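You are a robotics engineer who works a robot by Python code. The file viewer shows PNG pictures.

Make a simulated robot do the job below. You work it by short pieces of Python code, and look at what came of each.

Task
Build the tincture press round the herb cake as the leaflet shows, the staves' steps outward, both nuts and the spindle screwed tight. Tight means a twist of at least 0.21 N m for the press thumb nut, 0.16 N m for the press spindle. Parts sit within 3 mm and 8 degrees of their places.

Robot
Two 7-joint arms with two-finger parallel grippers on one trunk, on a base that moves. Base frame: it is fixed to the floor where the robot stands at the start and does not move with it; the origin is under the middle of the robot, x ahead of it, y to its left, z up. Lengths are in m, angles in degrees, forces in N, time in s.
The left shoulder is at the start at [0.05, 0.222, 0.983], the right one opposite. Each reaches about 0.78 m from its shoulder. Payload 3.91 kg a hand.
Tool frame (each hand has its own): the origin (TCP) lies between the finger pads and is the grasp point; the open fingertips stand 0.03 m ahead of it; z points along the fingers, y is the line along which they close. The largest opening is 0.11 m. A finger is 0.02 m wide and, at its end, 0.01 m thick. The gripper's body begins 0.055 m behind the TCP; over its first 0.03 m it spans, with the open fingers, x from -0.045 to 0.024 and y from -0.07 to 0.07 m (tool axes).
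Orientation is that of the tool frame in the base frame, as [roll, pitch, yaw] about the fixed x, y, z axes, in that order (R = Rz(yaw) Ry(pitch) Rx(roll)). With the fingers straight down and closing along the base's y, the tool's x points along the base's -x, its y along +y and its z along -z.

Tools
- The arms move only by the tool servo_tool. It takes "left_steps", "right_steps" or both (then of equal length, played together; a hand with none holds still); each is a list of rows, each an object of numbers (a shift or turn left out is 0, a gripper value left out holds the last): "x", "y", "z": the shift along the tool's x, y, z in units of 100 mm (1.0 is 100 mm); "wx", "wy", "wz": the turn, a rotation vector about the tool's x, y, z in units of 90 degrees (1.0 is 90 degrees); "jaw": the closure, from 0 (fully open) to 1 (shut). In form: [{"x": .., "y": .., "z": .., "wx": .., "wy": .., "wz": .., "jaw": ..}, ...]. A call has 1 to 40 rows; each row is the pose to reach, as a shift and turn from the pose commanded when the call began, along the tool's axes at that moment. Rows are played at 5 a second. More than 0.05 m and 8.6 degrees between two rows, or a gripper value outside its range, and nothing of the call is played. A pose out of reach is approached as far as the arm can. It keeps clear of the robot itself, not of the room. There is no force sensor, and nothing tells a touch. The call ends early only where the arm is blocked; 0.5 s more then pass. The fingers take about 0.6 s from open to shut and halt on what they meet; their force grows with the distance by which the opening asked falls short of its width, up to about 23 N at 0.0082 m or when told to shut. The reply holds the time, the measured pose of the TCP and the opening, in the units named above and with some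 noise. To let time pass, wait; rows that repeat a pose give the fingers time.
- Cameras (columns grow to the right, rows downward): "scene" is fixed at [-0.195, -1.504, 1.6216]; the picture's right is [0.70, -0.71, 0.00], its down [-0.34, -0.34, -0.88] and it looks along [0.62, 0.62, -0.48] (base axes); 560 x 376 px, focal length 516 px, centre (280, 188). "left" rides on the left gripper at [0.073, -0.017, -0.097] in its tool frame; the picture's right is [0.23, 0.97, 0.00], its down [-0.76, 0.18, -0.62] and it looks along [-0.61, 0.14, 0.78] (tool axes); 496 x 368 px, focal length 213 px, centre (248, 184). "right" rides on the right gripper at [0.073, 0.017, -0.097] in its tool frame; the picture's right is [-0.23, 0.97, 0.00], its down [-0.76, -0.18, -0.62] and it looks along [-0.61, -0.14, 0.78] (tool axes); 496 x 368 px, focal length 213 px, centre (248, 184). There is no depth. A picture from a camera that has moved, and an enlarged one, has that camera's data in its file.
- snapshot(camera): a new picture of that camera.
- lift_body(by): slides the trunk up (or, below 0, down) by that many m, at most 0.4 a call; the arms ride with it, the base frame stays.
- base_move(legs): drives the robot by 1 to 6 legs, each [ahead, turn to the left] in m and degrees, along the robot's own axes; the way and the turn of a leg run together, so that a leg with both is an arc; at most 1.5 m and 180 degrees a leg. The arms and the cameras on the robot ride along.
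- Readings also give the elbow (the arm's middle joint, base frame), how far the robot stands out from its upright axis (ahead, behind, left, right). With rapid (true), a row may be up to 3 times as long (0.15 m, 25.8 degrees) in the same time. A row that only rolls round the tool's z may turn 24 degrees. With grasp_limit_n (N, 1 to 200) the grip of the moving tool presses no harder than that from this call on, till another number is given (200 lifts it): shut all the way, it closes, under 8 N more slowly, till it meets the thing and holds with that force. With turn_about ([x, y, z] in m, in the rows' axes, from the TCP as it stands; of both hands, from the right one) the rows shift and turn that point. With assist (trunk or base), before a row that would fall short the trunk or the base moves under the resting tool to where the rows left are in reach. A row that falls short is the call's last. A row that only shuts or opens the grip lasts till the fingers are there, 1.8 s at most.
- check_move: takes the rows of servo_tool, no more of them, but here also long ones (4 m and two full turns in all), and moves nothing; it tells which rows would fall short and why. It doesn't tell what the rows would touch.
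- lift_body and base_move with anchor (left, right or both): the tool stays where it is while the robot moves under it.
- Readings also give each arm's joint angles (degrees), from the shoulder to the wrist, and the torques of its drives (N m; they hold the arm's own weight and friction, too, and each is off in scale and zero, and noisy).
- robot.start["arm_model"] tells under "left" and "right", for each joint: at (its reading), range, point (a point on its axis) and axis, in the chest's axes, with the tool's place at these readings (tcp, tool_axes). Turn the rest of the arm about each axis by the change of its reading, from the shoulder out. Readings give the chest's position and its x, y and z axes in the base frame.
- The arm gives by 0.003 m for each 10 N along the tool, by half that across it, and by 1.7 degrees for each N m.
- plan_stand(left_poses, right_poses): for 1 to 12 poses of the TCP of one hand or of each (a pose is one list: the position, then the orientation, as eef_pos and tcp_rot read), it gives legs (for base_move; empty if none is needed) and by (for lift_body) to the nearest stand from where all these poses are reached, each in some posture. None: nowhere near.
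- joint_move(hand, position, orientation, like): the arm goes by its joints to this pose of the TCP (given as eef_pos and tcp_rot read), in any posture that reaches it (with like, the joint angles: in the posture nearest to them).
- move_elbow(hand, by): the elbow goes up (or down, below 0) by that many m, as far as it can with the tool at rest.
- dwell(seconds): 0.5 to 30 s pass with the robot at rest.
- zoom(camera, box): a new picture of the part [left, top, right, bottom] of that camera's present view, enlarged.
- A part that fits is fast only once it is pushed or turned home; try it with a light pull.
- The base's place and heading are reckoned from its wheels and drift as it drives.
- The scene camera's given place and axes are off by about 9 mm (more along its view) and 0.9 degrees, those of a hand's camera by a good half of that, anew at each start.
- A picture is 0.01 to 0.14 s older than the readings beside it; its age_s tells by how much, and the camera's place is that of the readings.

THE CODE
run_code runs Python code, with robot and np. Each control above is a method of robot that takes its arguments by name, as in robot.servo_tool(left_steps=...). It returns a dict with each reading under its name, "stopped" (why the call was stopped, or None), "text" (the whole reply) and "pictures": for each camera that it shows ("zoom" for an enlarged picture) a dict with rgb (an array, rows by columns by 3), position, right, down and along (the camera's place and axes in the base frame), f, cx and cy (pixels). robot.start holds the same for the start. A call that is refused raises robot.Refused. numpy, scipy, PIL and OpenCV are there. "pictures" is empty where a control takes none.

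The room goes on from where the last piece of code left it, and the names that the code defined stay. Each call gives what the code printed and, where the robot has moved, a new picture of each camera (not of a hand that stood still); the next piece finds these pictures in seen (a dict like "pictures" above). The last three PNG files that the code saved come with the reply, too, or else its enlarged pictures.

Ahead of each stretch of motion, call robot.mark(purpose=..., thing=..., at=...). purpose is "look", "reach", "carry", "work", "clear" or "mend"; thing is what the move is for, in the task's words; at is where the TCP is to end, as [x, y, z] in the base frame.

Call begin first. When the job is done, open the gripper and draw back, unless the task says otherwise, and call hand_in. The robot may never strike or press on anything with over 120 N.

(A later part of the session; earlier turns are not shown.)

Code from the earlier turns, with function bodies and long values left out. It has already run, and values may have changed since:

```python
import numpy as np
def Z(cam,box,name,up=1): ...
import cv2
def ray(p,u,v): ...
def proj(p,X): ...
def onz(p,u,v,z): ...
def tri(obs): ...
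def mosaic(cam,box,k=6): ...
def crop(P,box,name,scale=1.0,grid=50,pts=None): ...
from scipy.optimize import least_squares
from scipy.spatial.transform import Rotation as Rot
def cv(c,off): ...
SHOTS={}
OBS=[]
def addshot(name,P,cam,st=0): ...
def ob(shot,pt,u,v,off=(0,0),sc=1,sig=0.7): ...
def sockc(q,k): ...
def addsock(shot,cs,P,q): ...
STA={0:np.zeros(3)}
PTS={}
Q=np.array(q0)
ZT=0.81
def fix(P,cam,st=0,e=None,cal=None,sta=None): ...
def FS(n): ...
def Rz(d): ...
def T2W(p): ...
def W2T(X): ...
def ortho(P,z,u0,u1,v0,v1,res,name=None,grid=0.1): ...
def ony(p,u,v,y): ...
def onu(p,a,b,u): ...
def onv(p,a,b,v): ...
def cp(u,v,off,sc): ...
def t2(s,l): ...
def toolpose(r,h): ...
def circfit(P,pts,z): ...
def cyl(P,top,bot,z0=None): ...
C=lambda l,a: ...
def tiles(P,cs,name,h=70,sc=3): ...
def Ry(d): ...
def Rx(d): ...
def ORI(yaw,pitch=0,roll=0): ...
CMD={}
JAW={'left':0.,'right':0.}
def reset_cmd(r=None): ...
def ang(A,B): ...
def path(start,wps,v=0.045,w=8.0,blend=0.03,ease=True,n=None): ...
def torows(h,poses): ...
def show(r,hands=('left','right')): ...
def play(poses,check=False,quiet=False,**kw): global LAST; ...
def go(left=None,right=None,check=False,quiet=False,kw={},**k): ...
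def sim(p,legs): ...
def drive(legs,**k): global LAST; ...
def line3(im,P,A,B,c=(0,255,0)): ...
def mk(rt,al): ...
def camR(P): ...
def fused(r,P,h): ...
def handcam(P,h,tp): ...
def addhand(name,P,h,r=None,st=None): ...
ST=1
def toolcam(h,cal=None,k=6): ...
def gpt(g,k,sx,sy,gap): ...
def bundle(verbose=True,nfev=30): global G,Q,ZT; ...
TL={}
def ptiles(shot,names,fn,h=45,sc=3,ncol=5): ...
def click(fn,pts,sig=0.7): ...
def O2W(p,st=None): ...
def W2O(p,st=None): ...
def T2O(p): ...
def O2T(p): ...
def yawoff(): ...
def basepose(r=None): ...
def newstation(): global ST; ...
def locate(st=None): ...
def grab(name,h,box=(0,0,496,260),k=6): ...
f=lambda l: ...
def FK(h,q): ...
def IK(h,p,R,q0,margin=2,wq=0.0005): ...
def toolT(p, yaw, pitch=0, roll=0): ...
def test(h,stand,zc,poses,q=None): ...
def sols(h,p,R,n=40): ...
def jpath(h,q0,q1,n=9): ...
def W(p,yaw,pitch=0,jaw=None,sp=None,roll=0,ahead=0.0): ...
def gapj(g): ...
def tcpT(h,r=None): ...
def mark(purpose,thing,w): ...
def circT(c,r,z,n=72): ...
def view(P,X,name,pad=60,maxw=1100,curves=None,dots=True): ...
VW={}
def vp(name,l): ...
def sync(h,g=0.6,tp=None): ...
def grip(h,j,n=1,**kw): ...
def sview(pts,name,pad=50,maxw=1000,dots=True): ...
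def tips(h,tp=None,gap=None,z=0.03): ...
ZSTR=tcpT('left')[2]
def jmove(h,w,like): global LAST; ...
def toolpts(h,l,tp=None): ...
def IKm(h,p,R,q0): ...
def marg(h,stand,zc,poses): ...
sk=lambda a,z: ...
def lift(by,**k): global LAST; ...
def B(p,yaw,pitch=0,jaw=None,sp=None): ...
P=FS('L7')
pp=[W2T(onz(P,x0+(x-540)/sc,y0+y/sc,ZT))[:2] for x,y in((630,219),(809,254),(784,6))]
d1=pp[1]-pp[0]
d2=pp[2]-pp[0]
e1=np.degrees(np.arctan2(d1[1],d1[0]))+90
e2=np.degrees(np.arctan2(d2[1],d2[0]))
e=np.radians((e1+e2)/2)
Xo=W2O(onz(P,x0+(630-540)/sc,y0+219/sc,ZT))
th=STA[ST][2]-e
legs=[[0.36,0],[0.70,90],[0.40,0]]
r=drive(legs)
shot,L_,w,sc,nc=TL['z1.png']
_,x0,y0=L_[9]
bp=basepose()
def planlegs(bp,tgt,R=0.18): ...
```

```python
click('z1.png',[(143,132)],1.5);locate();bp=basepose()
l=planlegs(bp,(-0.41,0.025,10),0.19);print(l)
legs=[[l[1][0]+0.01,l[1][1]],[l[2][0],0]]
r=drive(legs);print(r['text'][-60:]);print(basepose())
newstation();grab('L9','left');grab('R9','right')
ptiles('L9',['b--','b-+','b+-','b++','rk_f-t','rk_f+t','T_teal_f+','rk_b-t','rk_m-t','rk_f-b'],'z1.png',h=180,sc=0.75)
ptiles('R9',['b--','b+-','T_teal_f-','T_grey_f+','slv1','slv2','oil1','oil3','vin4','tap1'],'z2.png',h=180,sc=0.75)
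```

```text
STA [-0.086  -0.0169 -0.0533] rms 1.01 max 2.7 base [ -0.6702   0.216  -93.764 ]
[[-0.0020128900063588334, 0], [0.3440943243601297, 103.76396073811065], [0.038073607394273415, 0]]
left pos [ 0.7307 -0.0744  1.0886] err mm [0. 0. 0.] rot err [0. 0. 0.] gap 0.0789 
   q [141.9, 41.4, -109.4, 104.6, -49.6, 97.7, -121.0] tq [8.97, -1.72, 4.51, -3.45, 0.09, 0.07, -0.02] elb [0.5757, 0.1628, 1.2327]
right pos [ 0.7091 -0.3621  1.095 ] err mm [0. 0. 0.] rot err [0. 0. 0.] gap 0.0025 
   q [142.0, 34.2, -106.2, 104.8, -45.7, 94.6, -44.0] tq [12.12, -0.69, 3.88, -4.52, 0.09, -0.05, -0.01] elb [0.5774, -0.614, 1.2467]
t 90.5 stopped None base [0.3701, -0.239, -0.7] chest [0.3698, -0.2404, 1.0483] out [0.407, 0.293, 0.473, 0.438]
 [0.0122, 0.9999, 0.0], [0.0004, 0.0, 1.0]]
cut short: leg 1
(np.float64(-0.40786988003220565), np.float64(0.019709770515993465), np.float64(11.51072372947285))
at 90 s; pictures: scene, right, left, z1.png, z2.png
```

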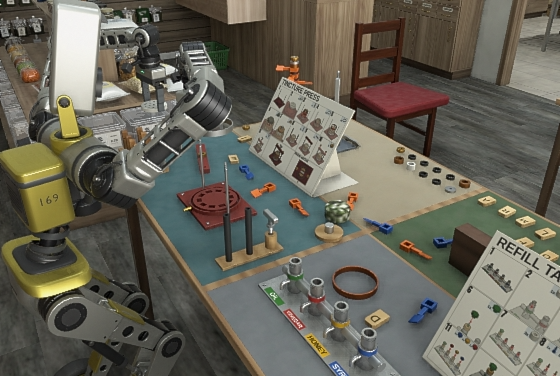

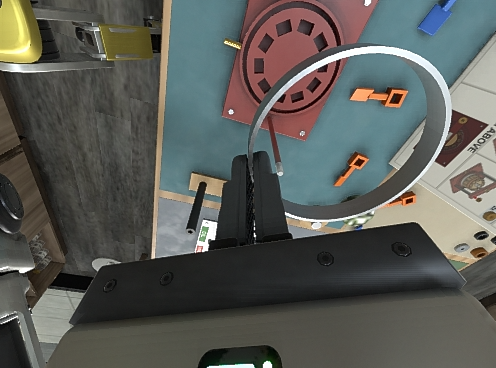

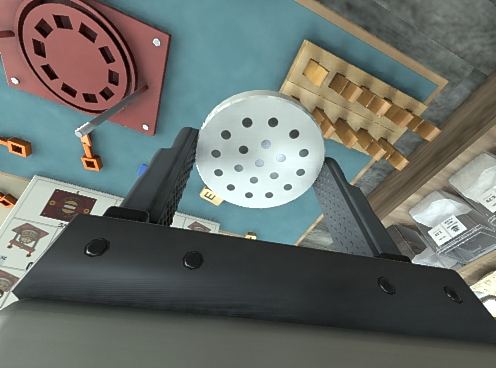

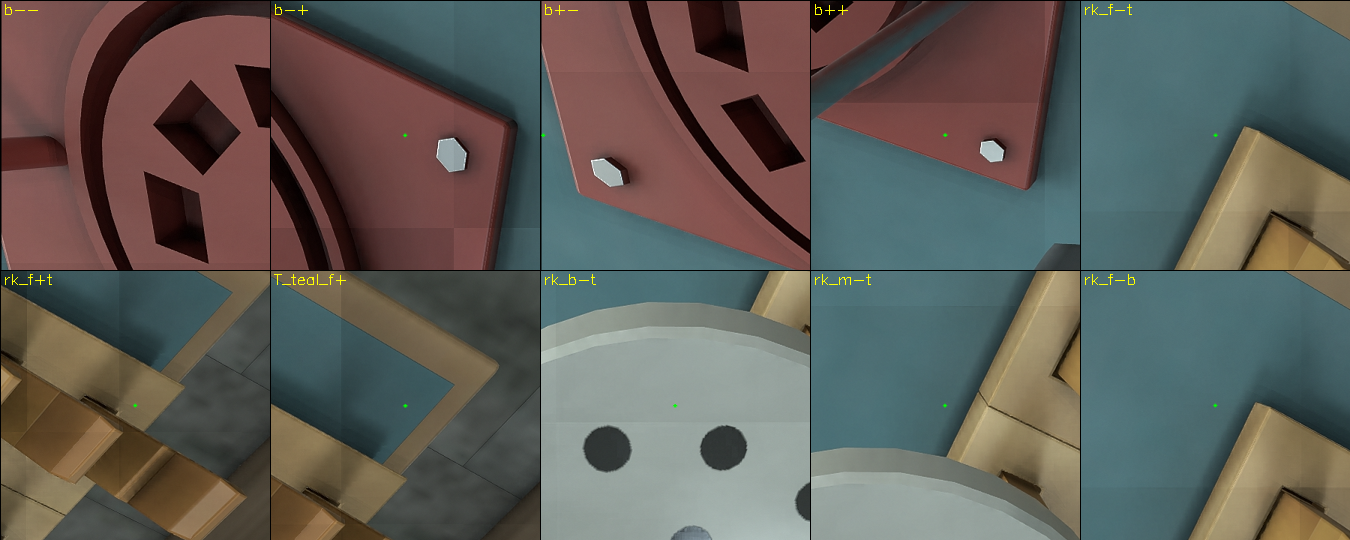

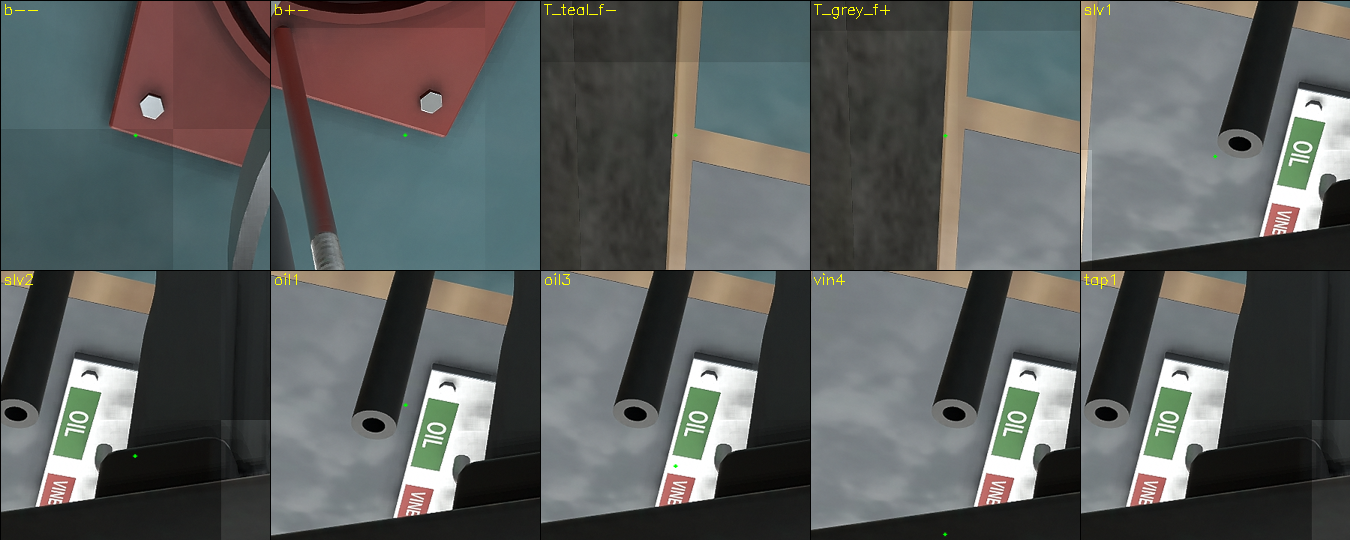

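```python
click('z1.png',[(451,155),(607,172),(991,151),(184,386),(454,384),(988,405)],1.5)
click('z2.png',[(151,107),(431,102),(694,127),(964,128),(1240,144)],1.5)
locate()
from scipy.ndimage import map_coordinates,gaussian_filter
def gray(P):
    if 'g' not in P: P['g']=cv2.GaussianBlur(np.log(P['rgb'].astype(np.float32)+12),(0,0),0.8)
    return P['g']
def edgesearch(P,uv,nrm,rng_,tan=None,sign=0,chan=None):
    g=gray(P);t=np.arange(-rng_,rng_+0.01,0.5);tan=np.stack([-nrm[:,1],nrm[:,0]],1)
    prof=0
    for s in(-2,0,2):
        xy=uv[:,None,:]+nrm[:,None,:]*t[None,:,None]+tan[:,None,:]*s-0.5
        prof=prof+np.stack([map_coordinates(g[...,c],[xy[...,1],xy[...,0]],order=1,mode='nearest') for c in range(3)],-1)/3
    d=(prof[:,4:]-prof[:,:-4]);tt=t[2:-2]
    s=np.linalg.norm(d,axis=-1)/np.sqrt(3) if sign==0 else sign*(d.mean(-1) if chan is None else d@np.array(chan))
    s2=s*np.exp(-0.5*(tt/(rng_*0.8))**2)
    i=np.clip(np.argmax(s2,1),1,len(tt)-2);k=np.arange(len(uv));a,b,c=s[k,i-1],s[k,i],s[k,i+1]
    den=a-2*b+c;off=np.where(den<-1e-6,0.5*(a-c)/np.minimum(den,-1e-6),0).clip(-1,1)
    return tt[i]+off*0.5,b,prof
def perturb(P,x,c):
    R=Rot.from_rotvec(x[3:6]).as_matrix();o=dict(P);o.update(position=R@(P['position']-c)+c+x[:3],right=R@P['right'],down=R@P['down'],along=R@P['along']);return o
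def isred(P,uv):
    H,W_=P['rgb'].shape[:2];u=uv[:,0].astype(int);v=uv[:,1].astype(int);ok=(u>8)&(u<W_-8)&(v>8)&(v<H-8)
    c=P['rgb'][v.clip(0,H-1),u.clip(0,W_-1)].astype(float);return ok&(c[:,0]>1.28*c[:,1])&(c[:,1]<1.2*c[:,2]+3)&(c[:,0]>35)
def fitsock(P,skip=(),ranges=(16,8,4,3),rotsig=0.15,name=None):
    gray(P);c=np.array(Q[:3]);X=[];N=[];K=[]
    for k in range(-162,180,36):
        if k in skip: continue
        cs=sockc(Q,k)
        for i in range(4):
            A,B_=cs[i],cs[(i+1)%4];n=(A+B_)/2-cs.mean(0);n/=np.linalg.norm(n)
            for t in np.linspace(0.2,0.8,5): X.append(A+(B_-A)*t);N.append((n,B_-A));K.append(k)
    X=np.array(X);Tn=np.array([n[1] for n in N]);N=np.array([n[0] for n in N]);K=np.array(K);x=np.zeros(6)
    for rg in ranges:
        Pp=perturb(P,x,c);uv=proj(Pp,X);tn=proj(Pp,X+Tn*0.01)-uv;tn/=np.linalg.norm(tn,axis=1)[:,None];nr=np.stack([-tn[:,1],tn[:,0]],1)
        nr*=np.sign(((proj(Pp,X+N*0.001)-uv)*nr).sum(1))[:,None]
        off,st,_=edgesearch(P,uv,nr,rg,sign=1);m=uv+nr*off[:,None]
        ok=(st>0.12)&isred(P,m+nr*4)
        f=lambda y:np.r_[((proj(perturb(P,y,c),X[ok])-m[ok])*nr[ok]).sum(1)/0.7,y[:3]/0.004,y[3:]/np.radians(rotsig)]
        s=least_squares(f,x,x_scale=1e-3,loss='cauchy',f_scale=max(1.5,rg/3));x=s.x
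    e=s.fun[:ok.sum()]*0.7;Pp=perturb(P,x,c)
    info=dict(n=int(ok.sum()),inl=int((np.abs(e)<1.2).sum()),med=float(np.median(np.abs(e)).round(2)),d=np.round(Rz(-Q[3])@x[:3]*1e3,2),rot=np.round(np.degrees(x[3:]),2),ks=[int(k) for k in set(K) if ((K[ok]==k)&(np.abs(e)<1.2)).sum()>=8])
    if name: view(Pp,np.vstack([sockc(Q,k) for k in range(-162,180,36)]),name)
    return Pp,info,x
def addsockobs(shot,**k):
    Pp,info,x=fitsock(FS(shot),rotsig=1.0,**k);print(shot,info)
    OBS[:]=[o for o in OBS if not(o[0]==shot and isinstance(o[1],tuple))]
    for k in info['ks']:
        for i,uv in enumerate(proj(Pp,sockc(Q,k))): OBS.append((shot,('sock',k,i),uv[0],uv[1],1.0))
addsockobs('L9',name='z1.png');addsockobs('R9',name='z2.png');addsockobs('R2');addsockobs('R1')
locate()
ptiles('L9',['b-+','b+-','b++','rod+','rk_f+t','T_teal_f+','rk_m-t','rk_f-t'],'z3.png',ncol=4)
```

```text
STA [-0.081  -0.012  -0.0802] rms 0.66 max 1.2 base [-0.4087  0.0148  9.9694]
L9 {'n': 200, 'inl': 200, 'med': 0.42, 'd': array([ 0.22, -0.36, -0.54]), 'rot': array([ 0.06,  0.04, -0.02]), 'ks': [-126, 126, 162, -90, -54, -18, 18, 54, 90, -162]}
R9 {'n': 174, 'inl': 172, 'med': 0.53, 'd': array([ 0.3 , -0.18, -1.37]), 'rot': array([-0.05,  0.06, -0.07]), 'ks': [-126, 126, 162, -90, -54, -18, 18, 54, 90, -162]}
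R2 {'n': 154, 'inl': 154, 'med': 0.16, 'd': array([0.42, 0.88, 0.25]), 'rot': array([ 0.04,  0.02, -0.06]), 'ks': [126, 162, -90, -54, -18, 18, 54, 90, -162]}
R1 {'n': 134, 'inl': 134, 'med': 0.2, 'd': array([ 0.71,  0.05, -0.65]), 'rot': array([ 0.02, -0.07, -0.02]), 'ks': [-126, -90, -54, -18, 18, 54, -162]}
STA [-0.0806 -0.0121 -0.0804] rms 0.38 max 2.3 base [-0.4084  0.0146  9.9533]
at 90 s; pictures: z1.png, z2.png, z3.png
```

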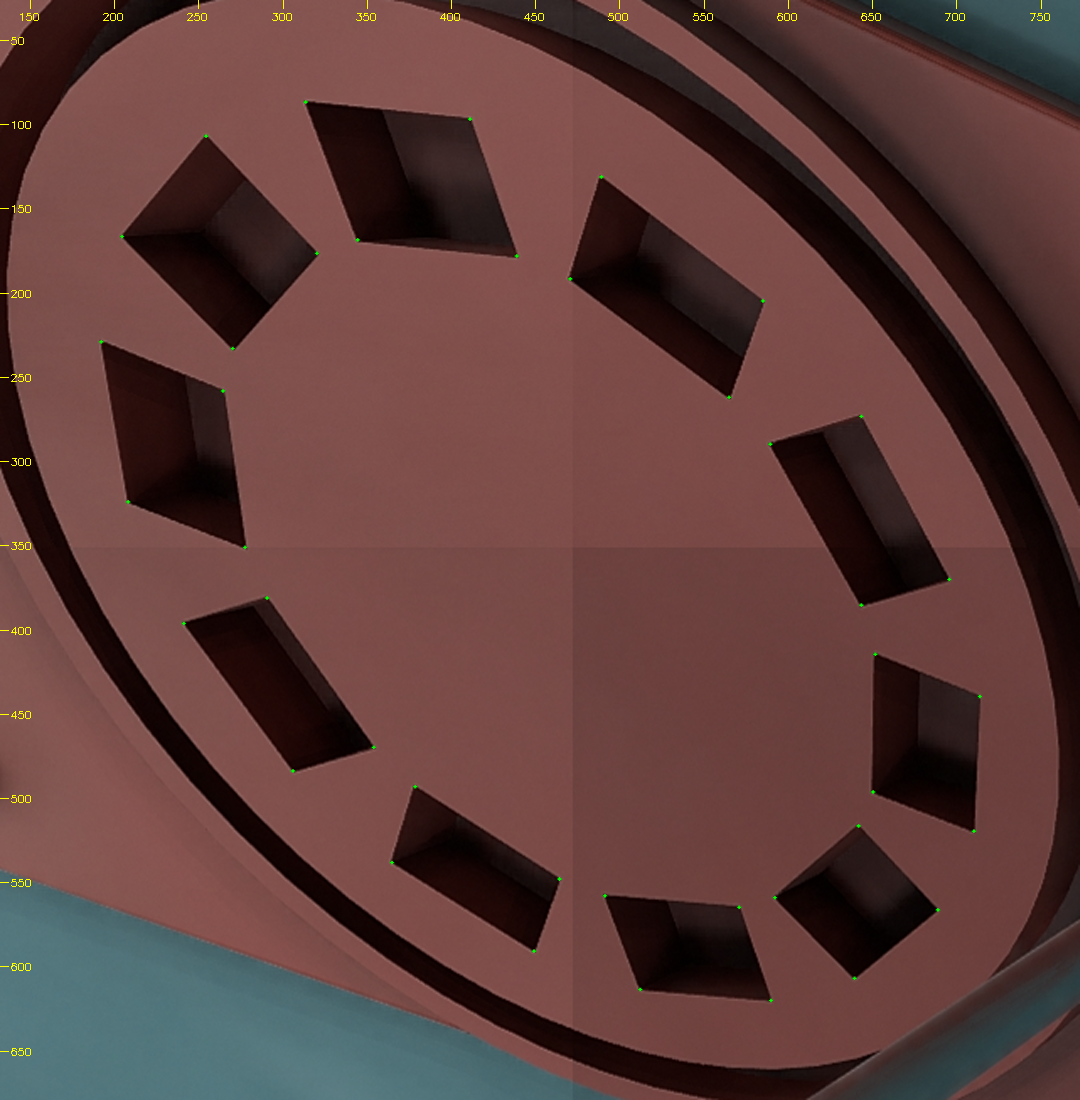

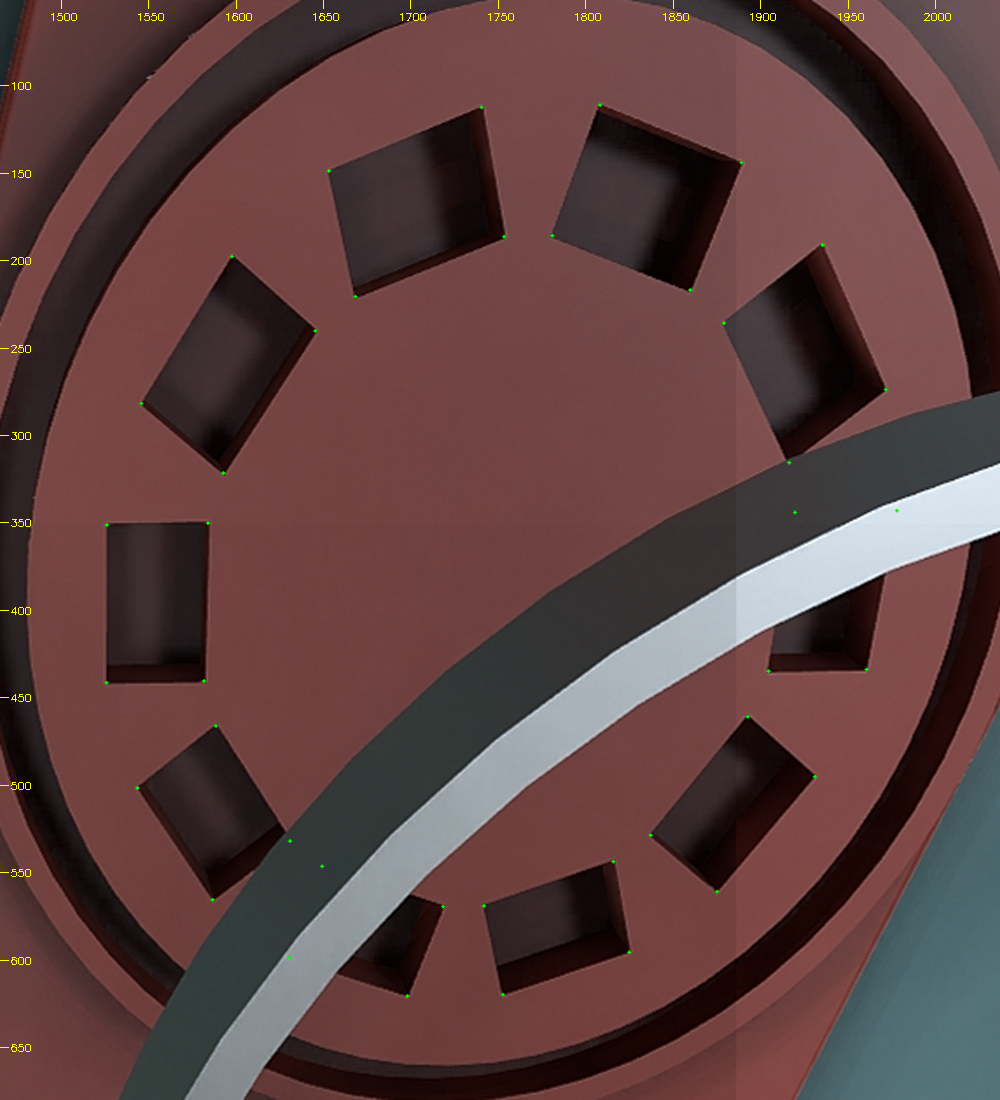

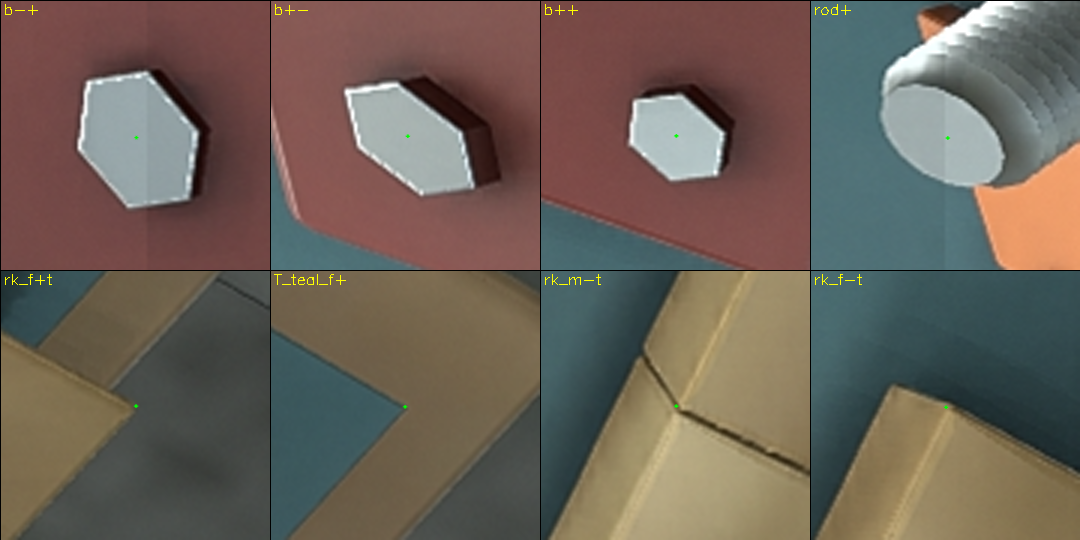

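```python
OBS[:]=[o for o in OBS if not(o[0]=='L9' and not isinstance(o[1],tuple))]
click('z3.png',[(138,139),(411,138),(677,138),(942,135),(136,408),(405,407),(680,410),(952,408)])
P,o,sc=VW['z1.png']
top=onz(P,*cp(122,236,o,sc),Q[2]);best=min(np.arange(0.005,0.03,0.0002),key=lambda d:np.linalg.norm(proj(P,top-[0,0,d])-cp(205,232,o,sc)));print('socket depth',best)
bundle()
for n in('rod+','rod-','slv1','slv2','rk_f-t','rk_f+t','rk_b-t'): print(n,W2T(PTS[n]))
def TC(P,h):  # picture with camera in tool axes
    o=toolcam(h);o.update(f=P['f'],cx=P['cx'],cy=P['cy'],rgb=P['rgb']);return o
def blobs(P,box,thr=0.6,amin=800):
    g=P['rgb'][box[1]:box[3],box[0]:box[2]].astype(float).mean(-1);m=(g<thr*np.median(g)).astype(np.uint8)
    n,lab,st,ce=cv2.connectedComponentsWithStats(m);return [ce[i]+0.5+box[:2] for i in range(1,n) if st[i,4]>amin]
Pt=TC(SHOTS['L8'],'left');print(ZSTR)
crop(Pt,[1100,500,2050,1300],'z1.png',1.1)
bl=blobs(Pt,np.array([1300,680,1830,1180]),0.7);zt=ZSTR-0.8102
X=np.array([onz(Pt,*b,zt) for b in bl]);c=X[np.argmin(np.linalg.norm(X[:,:2],axis=1))];print(c,np.sort(np.linalg.norm(X-c,axis=1)))
```

```text
socket depth 0.014599999999999985
scene [6.6 3.9 1.3] [0.09 0.37 0.14] sd [1.8 1.2 2.9] [0.03 0.05 0.03]
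left [-6.3 -0.8  4.7] [ 0.23 -0.37 -0.21] sd [0.1 0.5 0.6] [0.04 0.04 0.04]
right [-3.7 -4.8 -8.5] [ 0.45  0.2  -0.13] sd [0.1 0.5 0.7] [0.04 0.05 0.03]
Q [  0.6585  -0.403    0.8265 -15.2411   0.0491   0.0204   0.0145] sd [1.1 0.8 1.2] ZT 0.8005 G [ 0.0236 -0.0652  0.0458  0.0251  0.0097  0.0285  0.0006] STA {0: array([0., 0., 0.]), 1: array([ 0.0179, -0.0134,  0.003 ]), 2: array([ 0.0144, -0.0592,  0.0152]), 3: array([-0.0102, -0.1076,  0.0447]), 4: array([ 0.,  0., -0.]), 5: array([-0.0857, -0.0171, -0.0535]), 6: array([-0.0807, -0.0122, -0.0802])}
rms 0.7437688314024254 [('S', ('sock', -90, 1), array([-2.5, -0.4])), ('S', ('sock', 126, 0), array([-0.7,  2.3])), ('S', ('sock', 126, 2), array([ 0.9, -2.4])), ('R4', 'T_beige_f+', array([5.6, 0.6]))]
shot err {'R3': [0.02, 0.17, -0.05, -0.0, -0.01, -0.04], 'R4': [0.12, 0.13, -0.0, -0.03, 0.02, 0.05], 'L4': [-0.02, 0.14, -0.14, -0.04, -0.02, -0.03], 'L8': [-0.0, -0.0, 0.0, 0.01, -0.0, -0.0], 'L9': [-0.08, -0.06, -0.56, 0.06, 0.05, 0.05], 'R9': [0.38, -0.85, 0.83, 0.03, 0.02, 0.02]}
rod+ [0.0001 0.092  0.9883]
rod- [-0.0001 -0.0921  0.9884]
slv1 [-0.0902 -0.2852  0.9465]
slv2 [-0.0301 -0.2852  0.9465]
rk_f-t [-0.1558  0.2972  0.8223]
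rk_f+t [-0.1558  0.5326  0.8222]
rk_b-t [-0.0444  0.297   0.8223]
0.8325
[-0.0014  0.0005  0.0223] [0.     0.0139 0.014  0.014  0.014  0.014  0.0141 0.0266 0.0271 0.0273 0.0275 0.0276 0.0279 0.028  0.028  0.0281 0.0281 0.0281 0.0282]
at 90 s; pictures: z1.png
```

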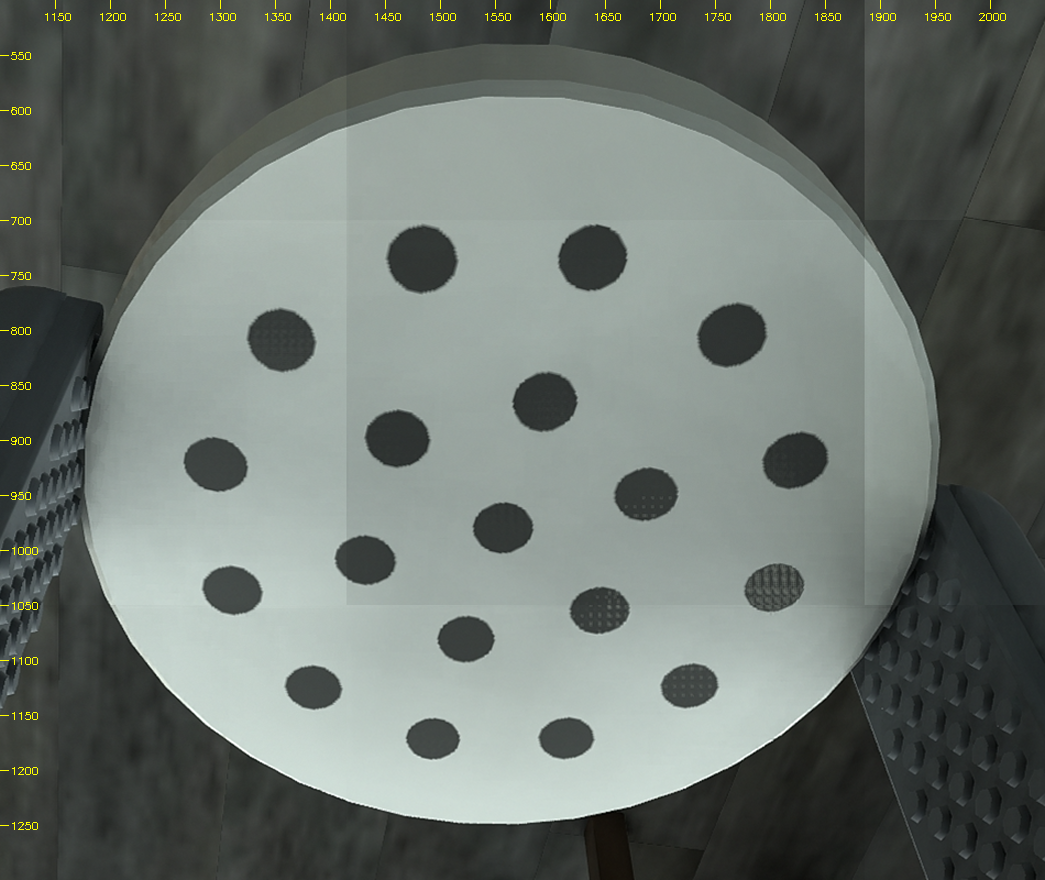

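```python
def go2(left,right,check=False,**k):
    return play({'left':path((*CMD['left'],JAW['left']),left,**k),'right':path((*CMD['right'],JAW['right']),right,**k)},check)
def WO(p,yaw,off,pitch=0,jaw=None,sp=None,roll=0):
    R=ORI(yaw+yawoff(),pitch,roll);return (T2O(p)-R@np.array(off),R,jaw,sp)
OFFS=np.array([-0.0014,0.0004,0.0323])
sync('left',0.5,SHOTS['L9']['tool']);sync('right',0.5,SHOTS['R9']['tool'])
g=WO([0,0,Q[2]+0.012],0,OFFS)
lw=[W([-0.06,0.13,1.075],5),W([-0.015,0.0,1.05],0),W([0,0,0.96],0),g];rw=[W([-0.03,-0.33,1.12],-85)]
print(go2(lw,rw,check=True))
mark('carry','strainer disc',g)
r=go2(lw,rw)
grab('L10','left',(100,40,420,260))
Pp,info,x=fitsock(FS('L10'),name='z1.png');print(info)
def truetool(Pp,h):
    tc=toolcam(h);Rc=camR(tc);R=camR(Pp)@Rc.T;return Pp['position']-R@tc['position'],R
p,R=truetool(Pp,'left');print(W2T(p+R@OFFS),np.degrees(Rot.from_matrix(R@ORI(Q[3]).T).as_rotvec()))
```

```text
right hand would fall short: row 7, 8, 9, 10, 11 (row 7: joint 1, 6 at its end (1 is at the shoulder); short by 0.011 m and 1.0 degrees; another posture of the arm reaches the last pose; with assist the robot looks for a place from which the rows are in reach)
left pos [ 0.7597 -0.327   1.0216] err mm [ -7.    3.4 150.8] rot err [ 0.06 -0.22 -0.15] gap 0.0789 
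   q [127.7, -3.1, -105.6, 76.5, -49.4, 84.5, -117.9] tq [12.07, 4.71, 4.59, -3.11, 0.04, -0.03, 0.07] elb [0.6592, -0.0543, 1.2266]
right pos [ 0.6829 -0.6205  1.1172] err mm [ 5.1 28.5 -2.8] rot err [0.11 0.19 2.65] gap 0.0025 
   q [169.4, 66.9, -134.7, 100.9, -57.9, 115.4, -57.8] tq [7.48, -9.97, 4.12, -2.55, 0.01, -0.13, 0.01] elb [0.4503, -0.7316, 1.1729]
t 92.4 stopped None base [0.3703, -0.2389, -0.7] chest [0.3697, -0.2403, 1.0483] out [0.438, 0.293, 0.293, 0.559]
{'n': 112, 'inl': 102, 'med': 0.67, 'd': array([-0.82, -0.37, -0.13]), 'rot': array([ 0.02, -0.04, -0.01]), 'ks': [-126, 126, 162, -90, -162]}
[-0.0081  0.0016  0.9889] [ 0.0448 -0.258  -0.1977]
at 92 s; pictures: scene, right, left, z1.png
```

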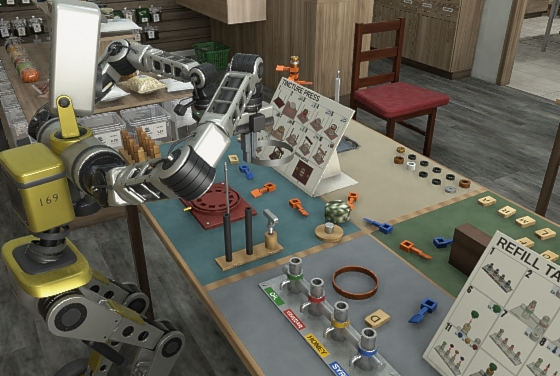

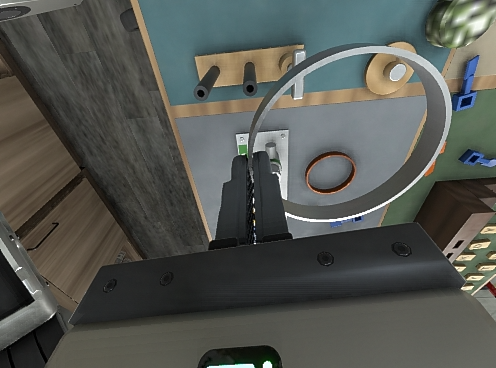

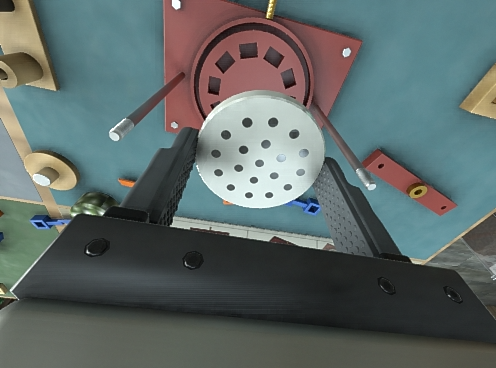

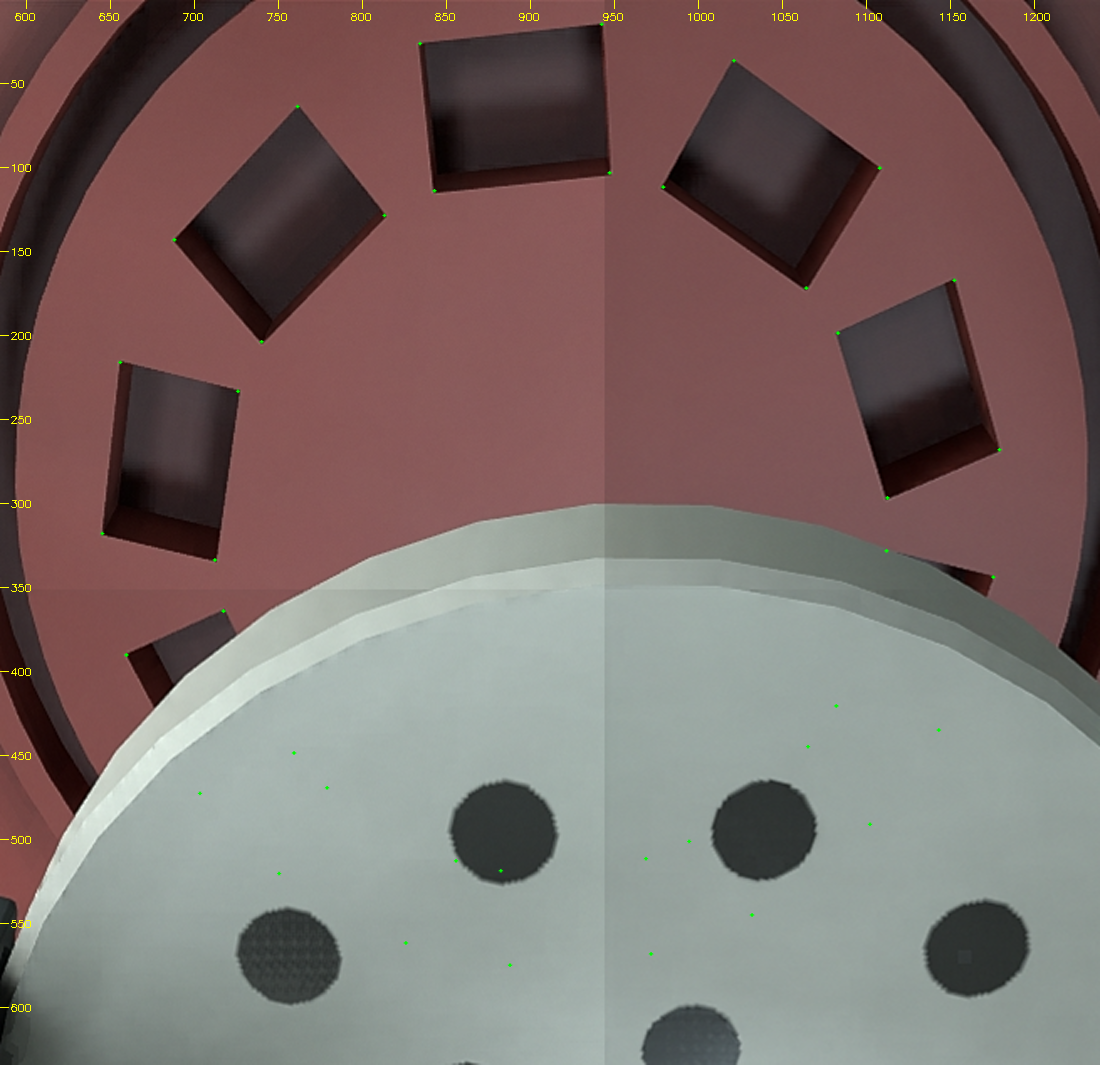

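```python
print(r['text'][-400:])
reset_cmd();sync('left',0.5,SHOTS['L10']['tool'])
_play=play
def play(poses,check=False,quiet=False,force=False,**kw):
    if check: return _play(poses,True)
    if not force:
        n=max(len(v) for v in poses.values())
        t=_play({h:list(v)[:40] for h,v in poses.items()},True)
        if 'every row is in reach' not in t: raise RuntimeError(t)
    return _play(poses,False,quiet,**kw)
def vsync(h,Pp,g=1.0):
    p,R=truetool(Pp,h);Rz_=Rot.from_rotvec([0,0,-STA[ST][2]]).as_matrix();sync(h,g,(W2O(p),Rz_@R));return p,R
vsync('left',Pp,0.8)
r=go([W([0,0,0.97],0),g])
grab('L10','left',(100,20,420,260))
Pp,info,x=fitsock(FS('L10'),name='z1.png');print(info)
p,R=truetool(Pp,'left');print(W2T(p+R@OFFS),np.degrees(Rot.from_matrix(R@ORI(Q[3]).T).as_rotvec()))
```

```text
egrees)
left joints allow a turn about the tool's z of: [60.0, -210.0]
right joints allow a turn about the tool's z of: [230.0, -110.0]
trunk travel left (down, up): [-0.291, 0.192]
robot x, y, heading: [0.3703, -0.2389, -0.7]
stands out: [0.438, 0.293, 0.293, 0.559]
chest position: [0.3697, -0.2403, 1.0483]
chest axes: [[0.9999, -0.0121, 0.0001], [0.0121, 0.9999, -0.0001], [-0.0001, 0.0001, 1.0]]
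left pos [ 0.7621 -0.3322  0.8715] err mm [-4.6 -1.8  0.7] rot err [0.05 0.29 0.24] gap 0.0789 
   q [114.5, -6.2, -115.9, 83.5, -59.6, 67.3, -112.1] tq [12.86, 3.59, 5.17, -2.37, 0.11, 0.08, 0.0] elb [0.6937, -0.0717, 1.165]
t 94.0 stopped None base [0.3703, -0.239, -0.7] chest [0.3698, -0.2404, 1.0486] out [0.441, 0.293, 0.293, 0.559]
{'n': 81, 'inl': 64, 'med': 0.42, 'd': array([-0.77,  0.03, -0.94]), 'rot': array([-0.04,  0.05, -0.06]), 'ks': [-126, 162, -162]}
[-0.0046 -0.0028  0.8379] [0.0341 0.411  0.1781]
at 94 s; pictures: scene, left, z1.png
```

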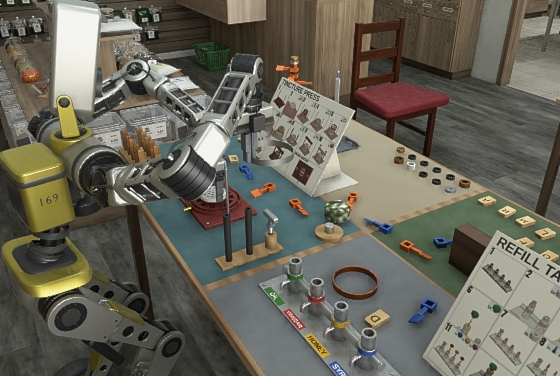

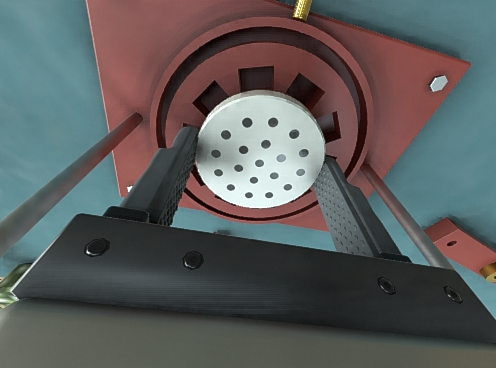

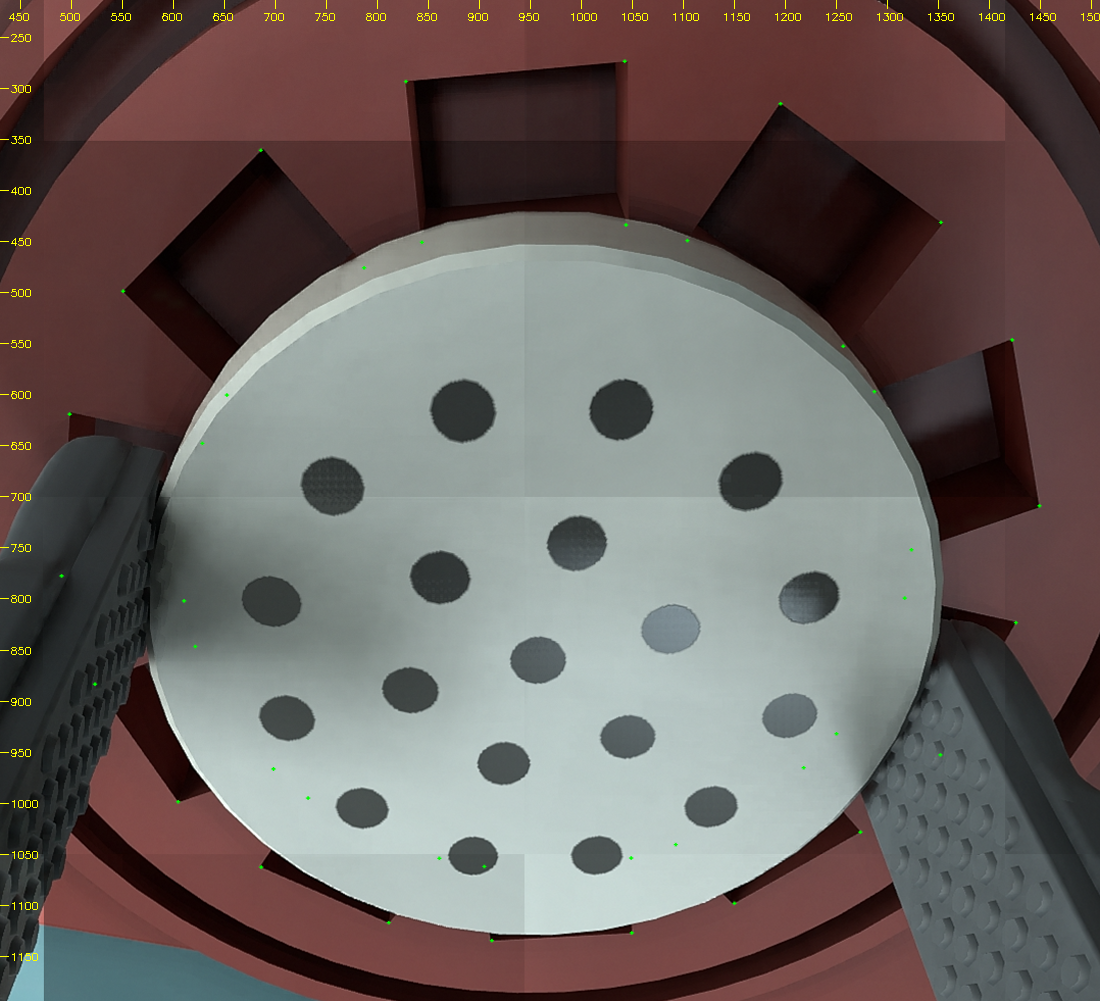

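```python
vsync('left',Pp,1.0)
r=go([WO([0,0,Q[2]+0.003],0,OFFS,sp=0.006)])
grab('L10','left',(100,20,420,260))
Pp,info,x=fitsock(FS('L10'),name='z1.png');print(info)
p,R=truetool(Pp,'left');print(W2T(p+R@OFFS),np.degrees(Rot.from_matrix(R@ORI(Q[3]).T).as_rotvec()))
```

```text
left pos [ 0.7689 -0.3296  0.864 ] err mm [2.2 0.8 2.2] rot err [ 0.06 -0.22 -0.25] gap 0.0789 
   q [113.6, -6.2, -116.7, 83.0, -60.9, 66.5, -112.8] tq [12.83, 3.59, 4.98, -2.34, 0.07, 0.1, -0.03] elb [0.694, -0.0723, 1.1588]
t 94.8 stopped None base [0.3703, -0.239, -0.7] chest [0.3697, -0.2405, 1.0486] out [0.447, 0.293, 0.293, 0.559]
{'n': 92, 'inl': 68, 'med': 0.38, 'd': array([-0.84, -0.42, -0.8 ]), 'rot': array([-0.03, -0.03, -0.11]), 'ks': [-126, 162, -162]}
[0.0017 0.0002 0.8297] [-0.0072 -0.2457 -0.3412]
at 95 s; pictures: scene, left, z1.png
```

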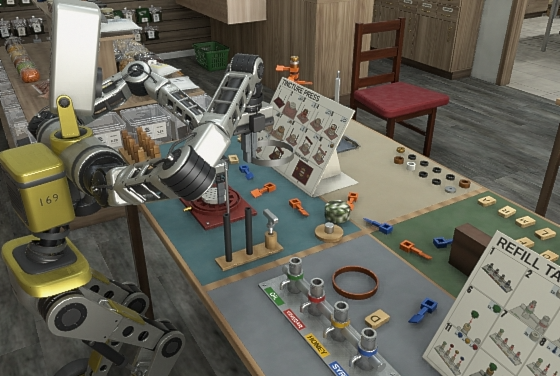

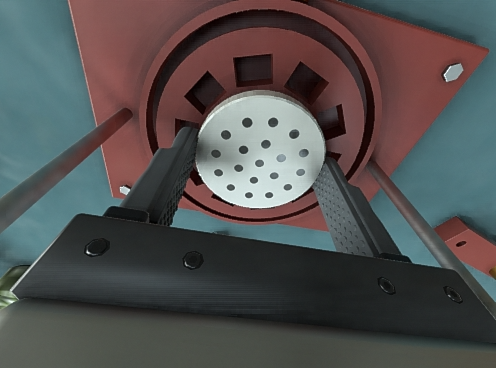

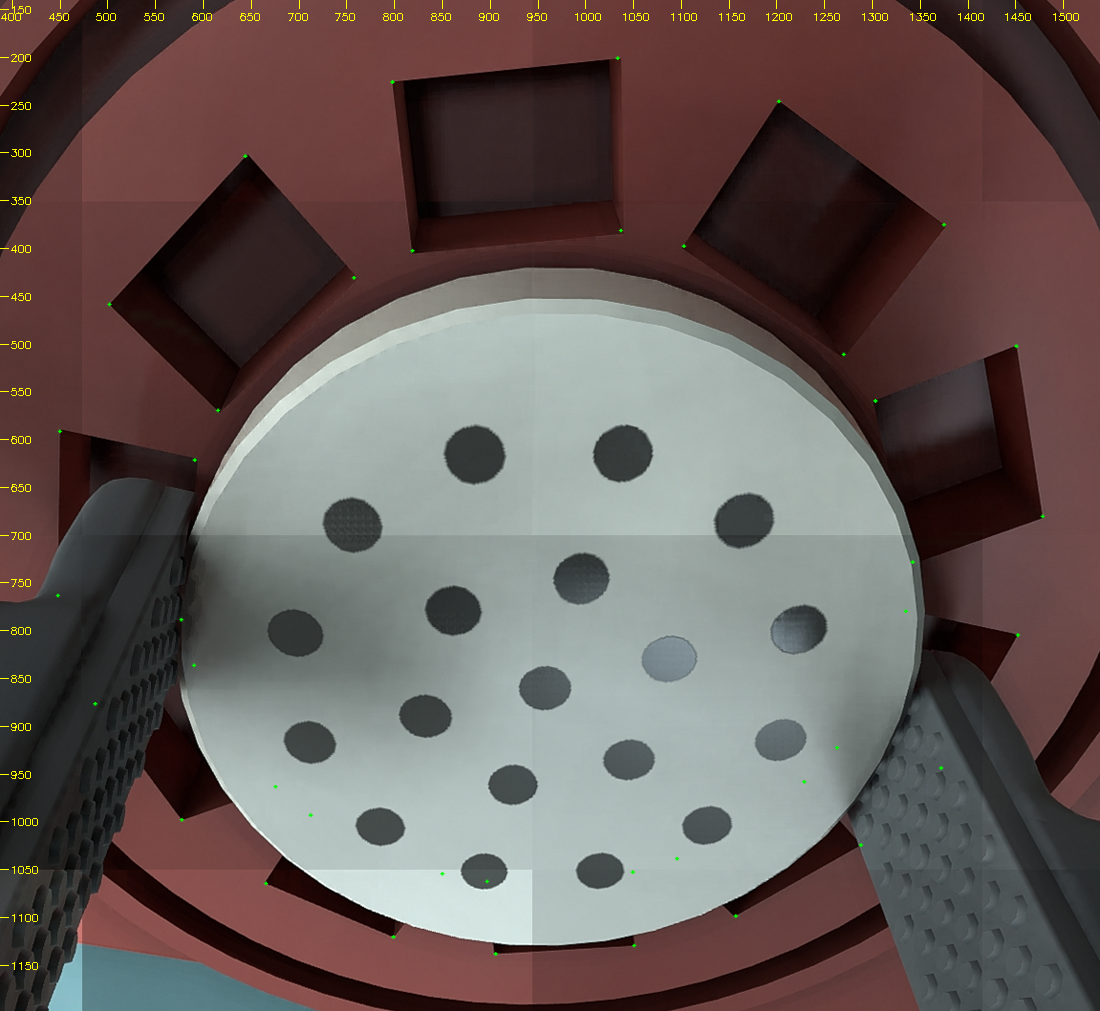

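```python
vsync('left',Pp,0.75)
r=go([WO([0,0,Q[2]+0.0002],0,OFFS,sp=0.002)])
grab('L10','left',(100,20,420,260))
Pp,info,x=fitsock(FS('L10'),name='z1.png');print(info)
p,R=truetool(Pp,'left');print(W2T(p+R@OFFS),np.degrees(Rot.from_matrix(R@ORI(Q[3]).T).as_rotvec()))
```

```text
left pos [ 0.7666 -0.3298  0.86  ] err mm [-0.1  0.6  1. ] rot err [ 0.16 -0.23  0.25] gap 0.0789 
   q [114.1, -6.6, -117.6, 83.2, -60.1, 65.6, -112.4] tq [11.94, 2.57, 4.69, -2.48, 0.03, -0.06, -0.02] elb [0.6925, -0.0747, 1.1628]
t 95.4 stopped None base [0.3703, -0.239, -0.7] chest [0.3697, -0.2405, 1.0483] out [0.445, 0.293, 0.293, 0.559]
{'n': 102, 'inl': 80, 'med': 0.51, 'd': array([ 0.35, -0.23, -0.64]), 'rot': array([-0.05, -0.02, -0.11]), 'ks': [-126, 162, -18, 18, 54, -162]}
[0.0004 0.0002 0.8271] [ 0.0788 -0.2307  0.1962]
at 95 s; pictures: scene, z1.png
```

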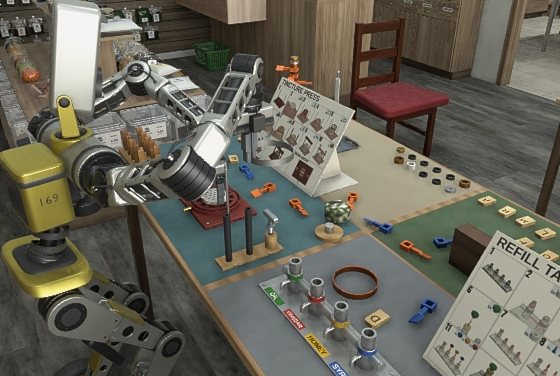

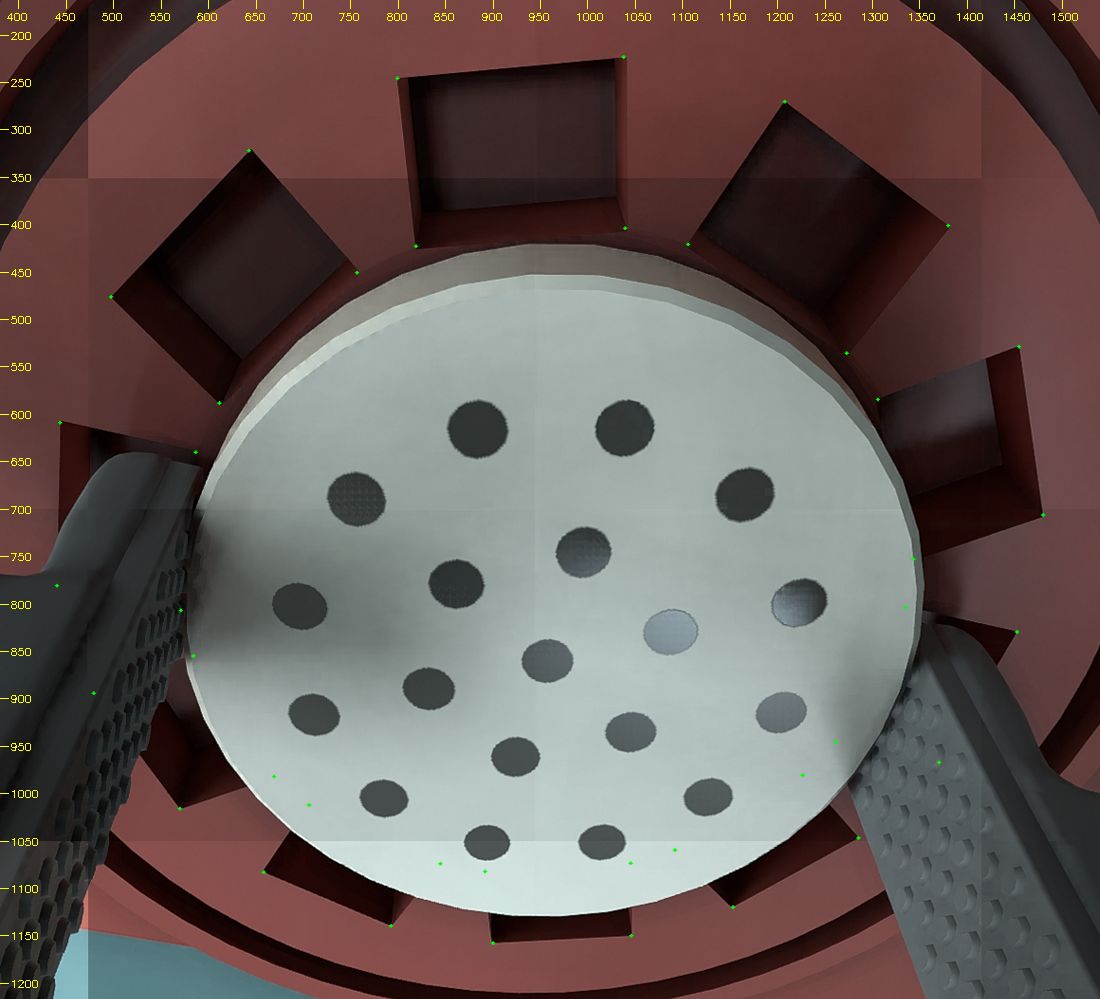

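```python
vsync('left',Pp,0.4)
mark('clear','strainer disc',W([-0.09,0.02,0.94],0))
p,R=CMD['left'];p=p-[0,0,0.0004]
play({'left':[(p,R,gapj(0.096))]},quiet=True)
STV={}
for row,u in(('A',-0.1292),('B',-0.0732)):
    for k in range(5): STV[row+str(k)]=dict(u=u,v=0.3209+0.0471*k,s=1 if row+str(k) in('A0','A3','B2') else -1)
s=STV['A3']
pre=W([s['u'],s['v']-0.002,0.886+0.045],0,28,gapj(0.024),ahead=0.020)
wp=[W([-0.005,0,0.90],0),W([-0.10,0.03,0.95],0,3,gapj(0.06)),W([-0.125,0.30,0.985],0,20,gapj(0.03)),pre]
mark('reach','stave',pre)
r=go(wp)
grab('L11','left',(100,0,420,260))
crop(FS('L11'),[200,300,1700,1450],'z1.png',0.9)
```

```text
left pos [0.7154 0.1506 0.9474] err mm [-1.6  3.  -1.3] rot err [-0.07  0.11 -0.  ] gap 0.0234 
   q [141.8, 106.5, -118.0, 129.6, -93.9, 88.7, -164.0] tq [3.39, -7.2, 4.61, 0.17, -0.16, -0.55, 0.03] elb [0.391, 0.2725, 0.9937]
t 99.7 stopped None base [0.3703, -0.239, -0.7] chest [0.3679, -0.2393, 1.0506] out [0.375, 0.293, 0.576, 0.559]
at 100 s; pictures: scene, left, z1.png
```

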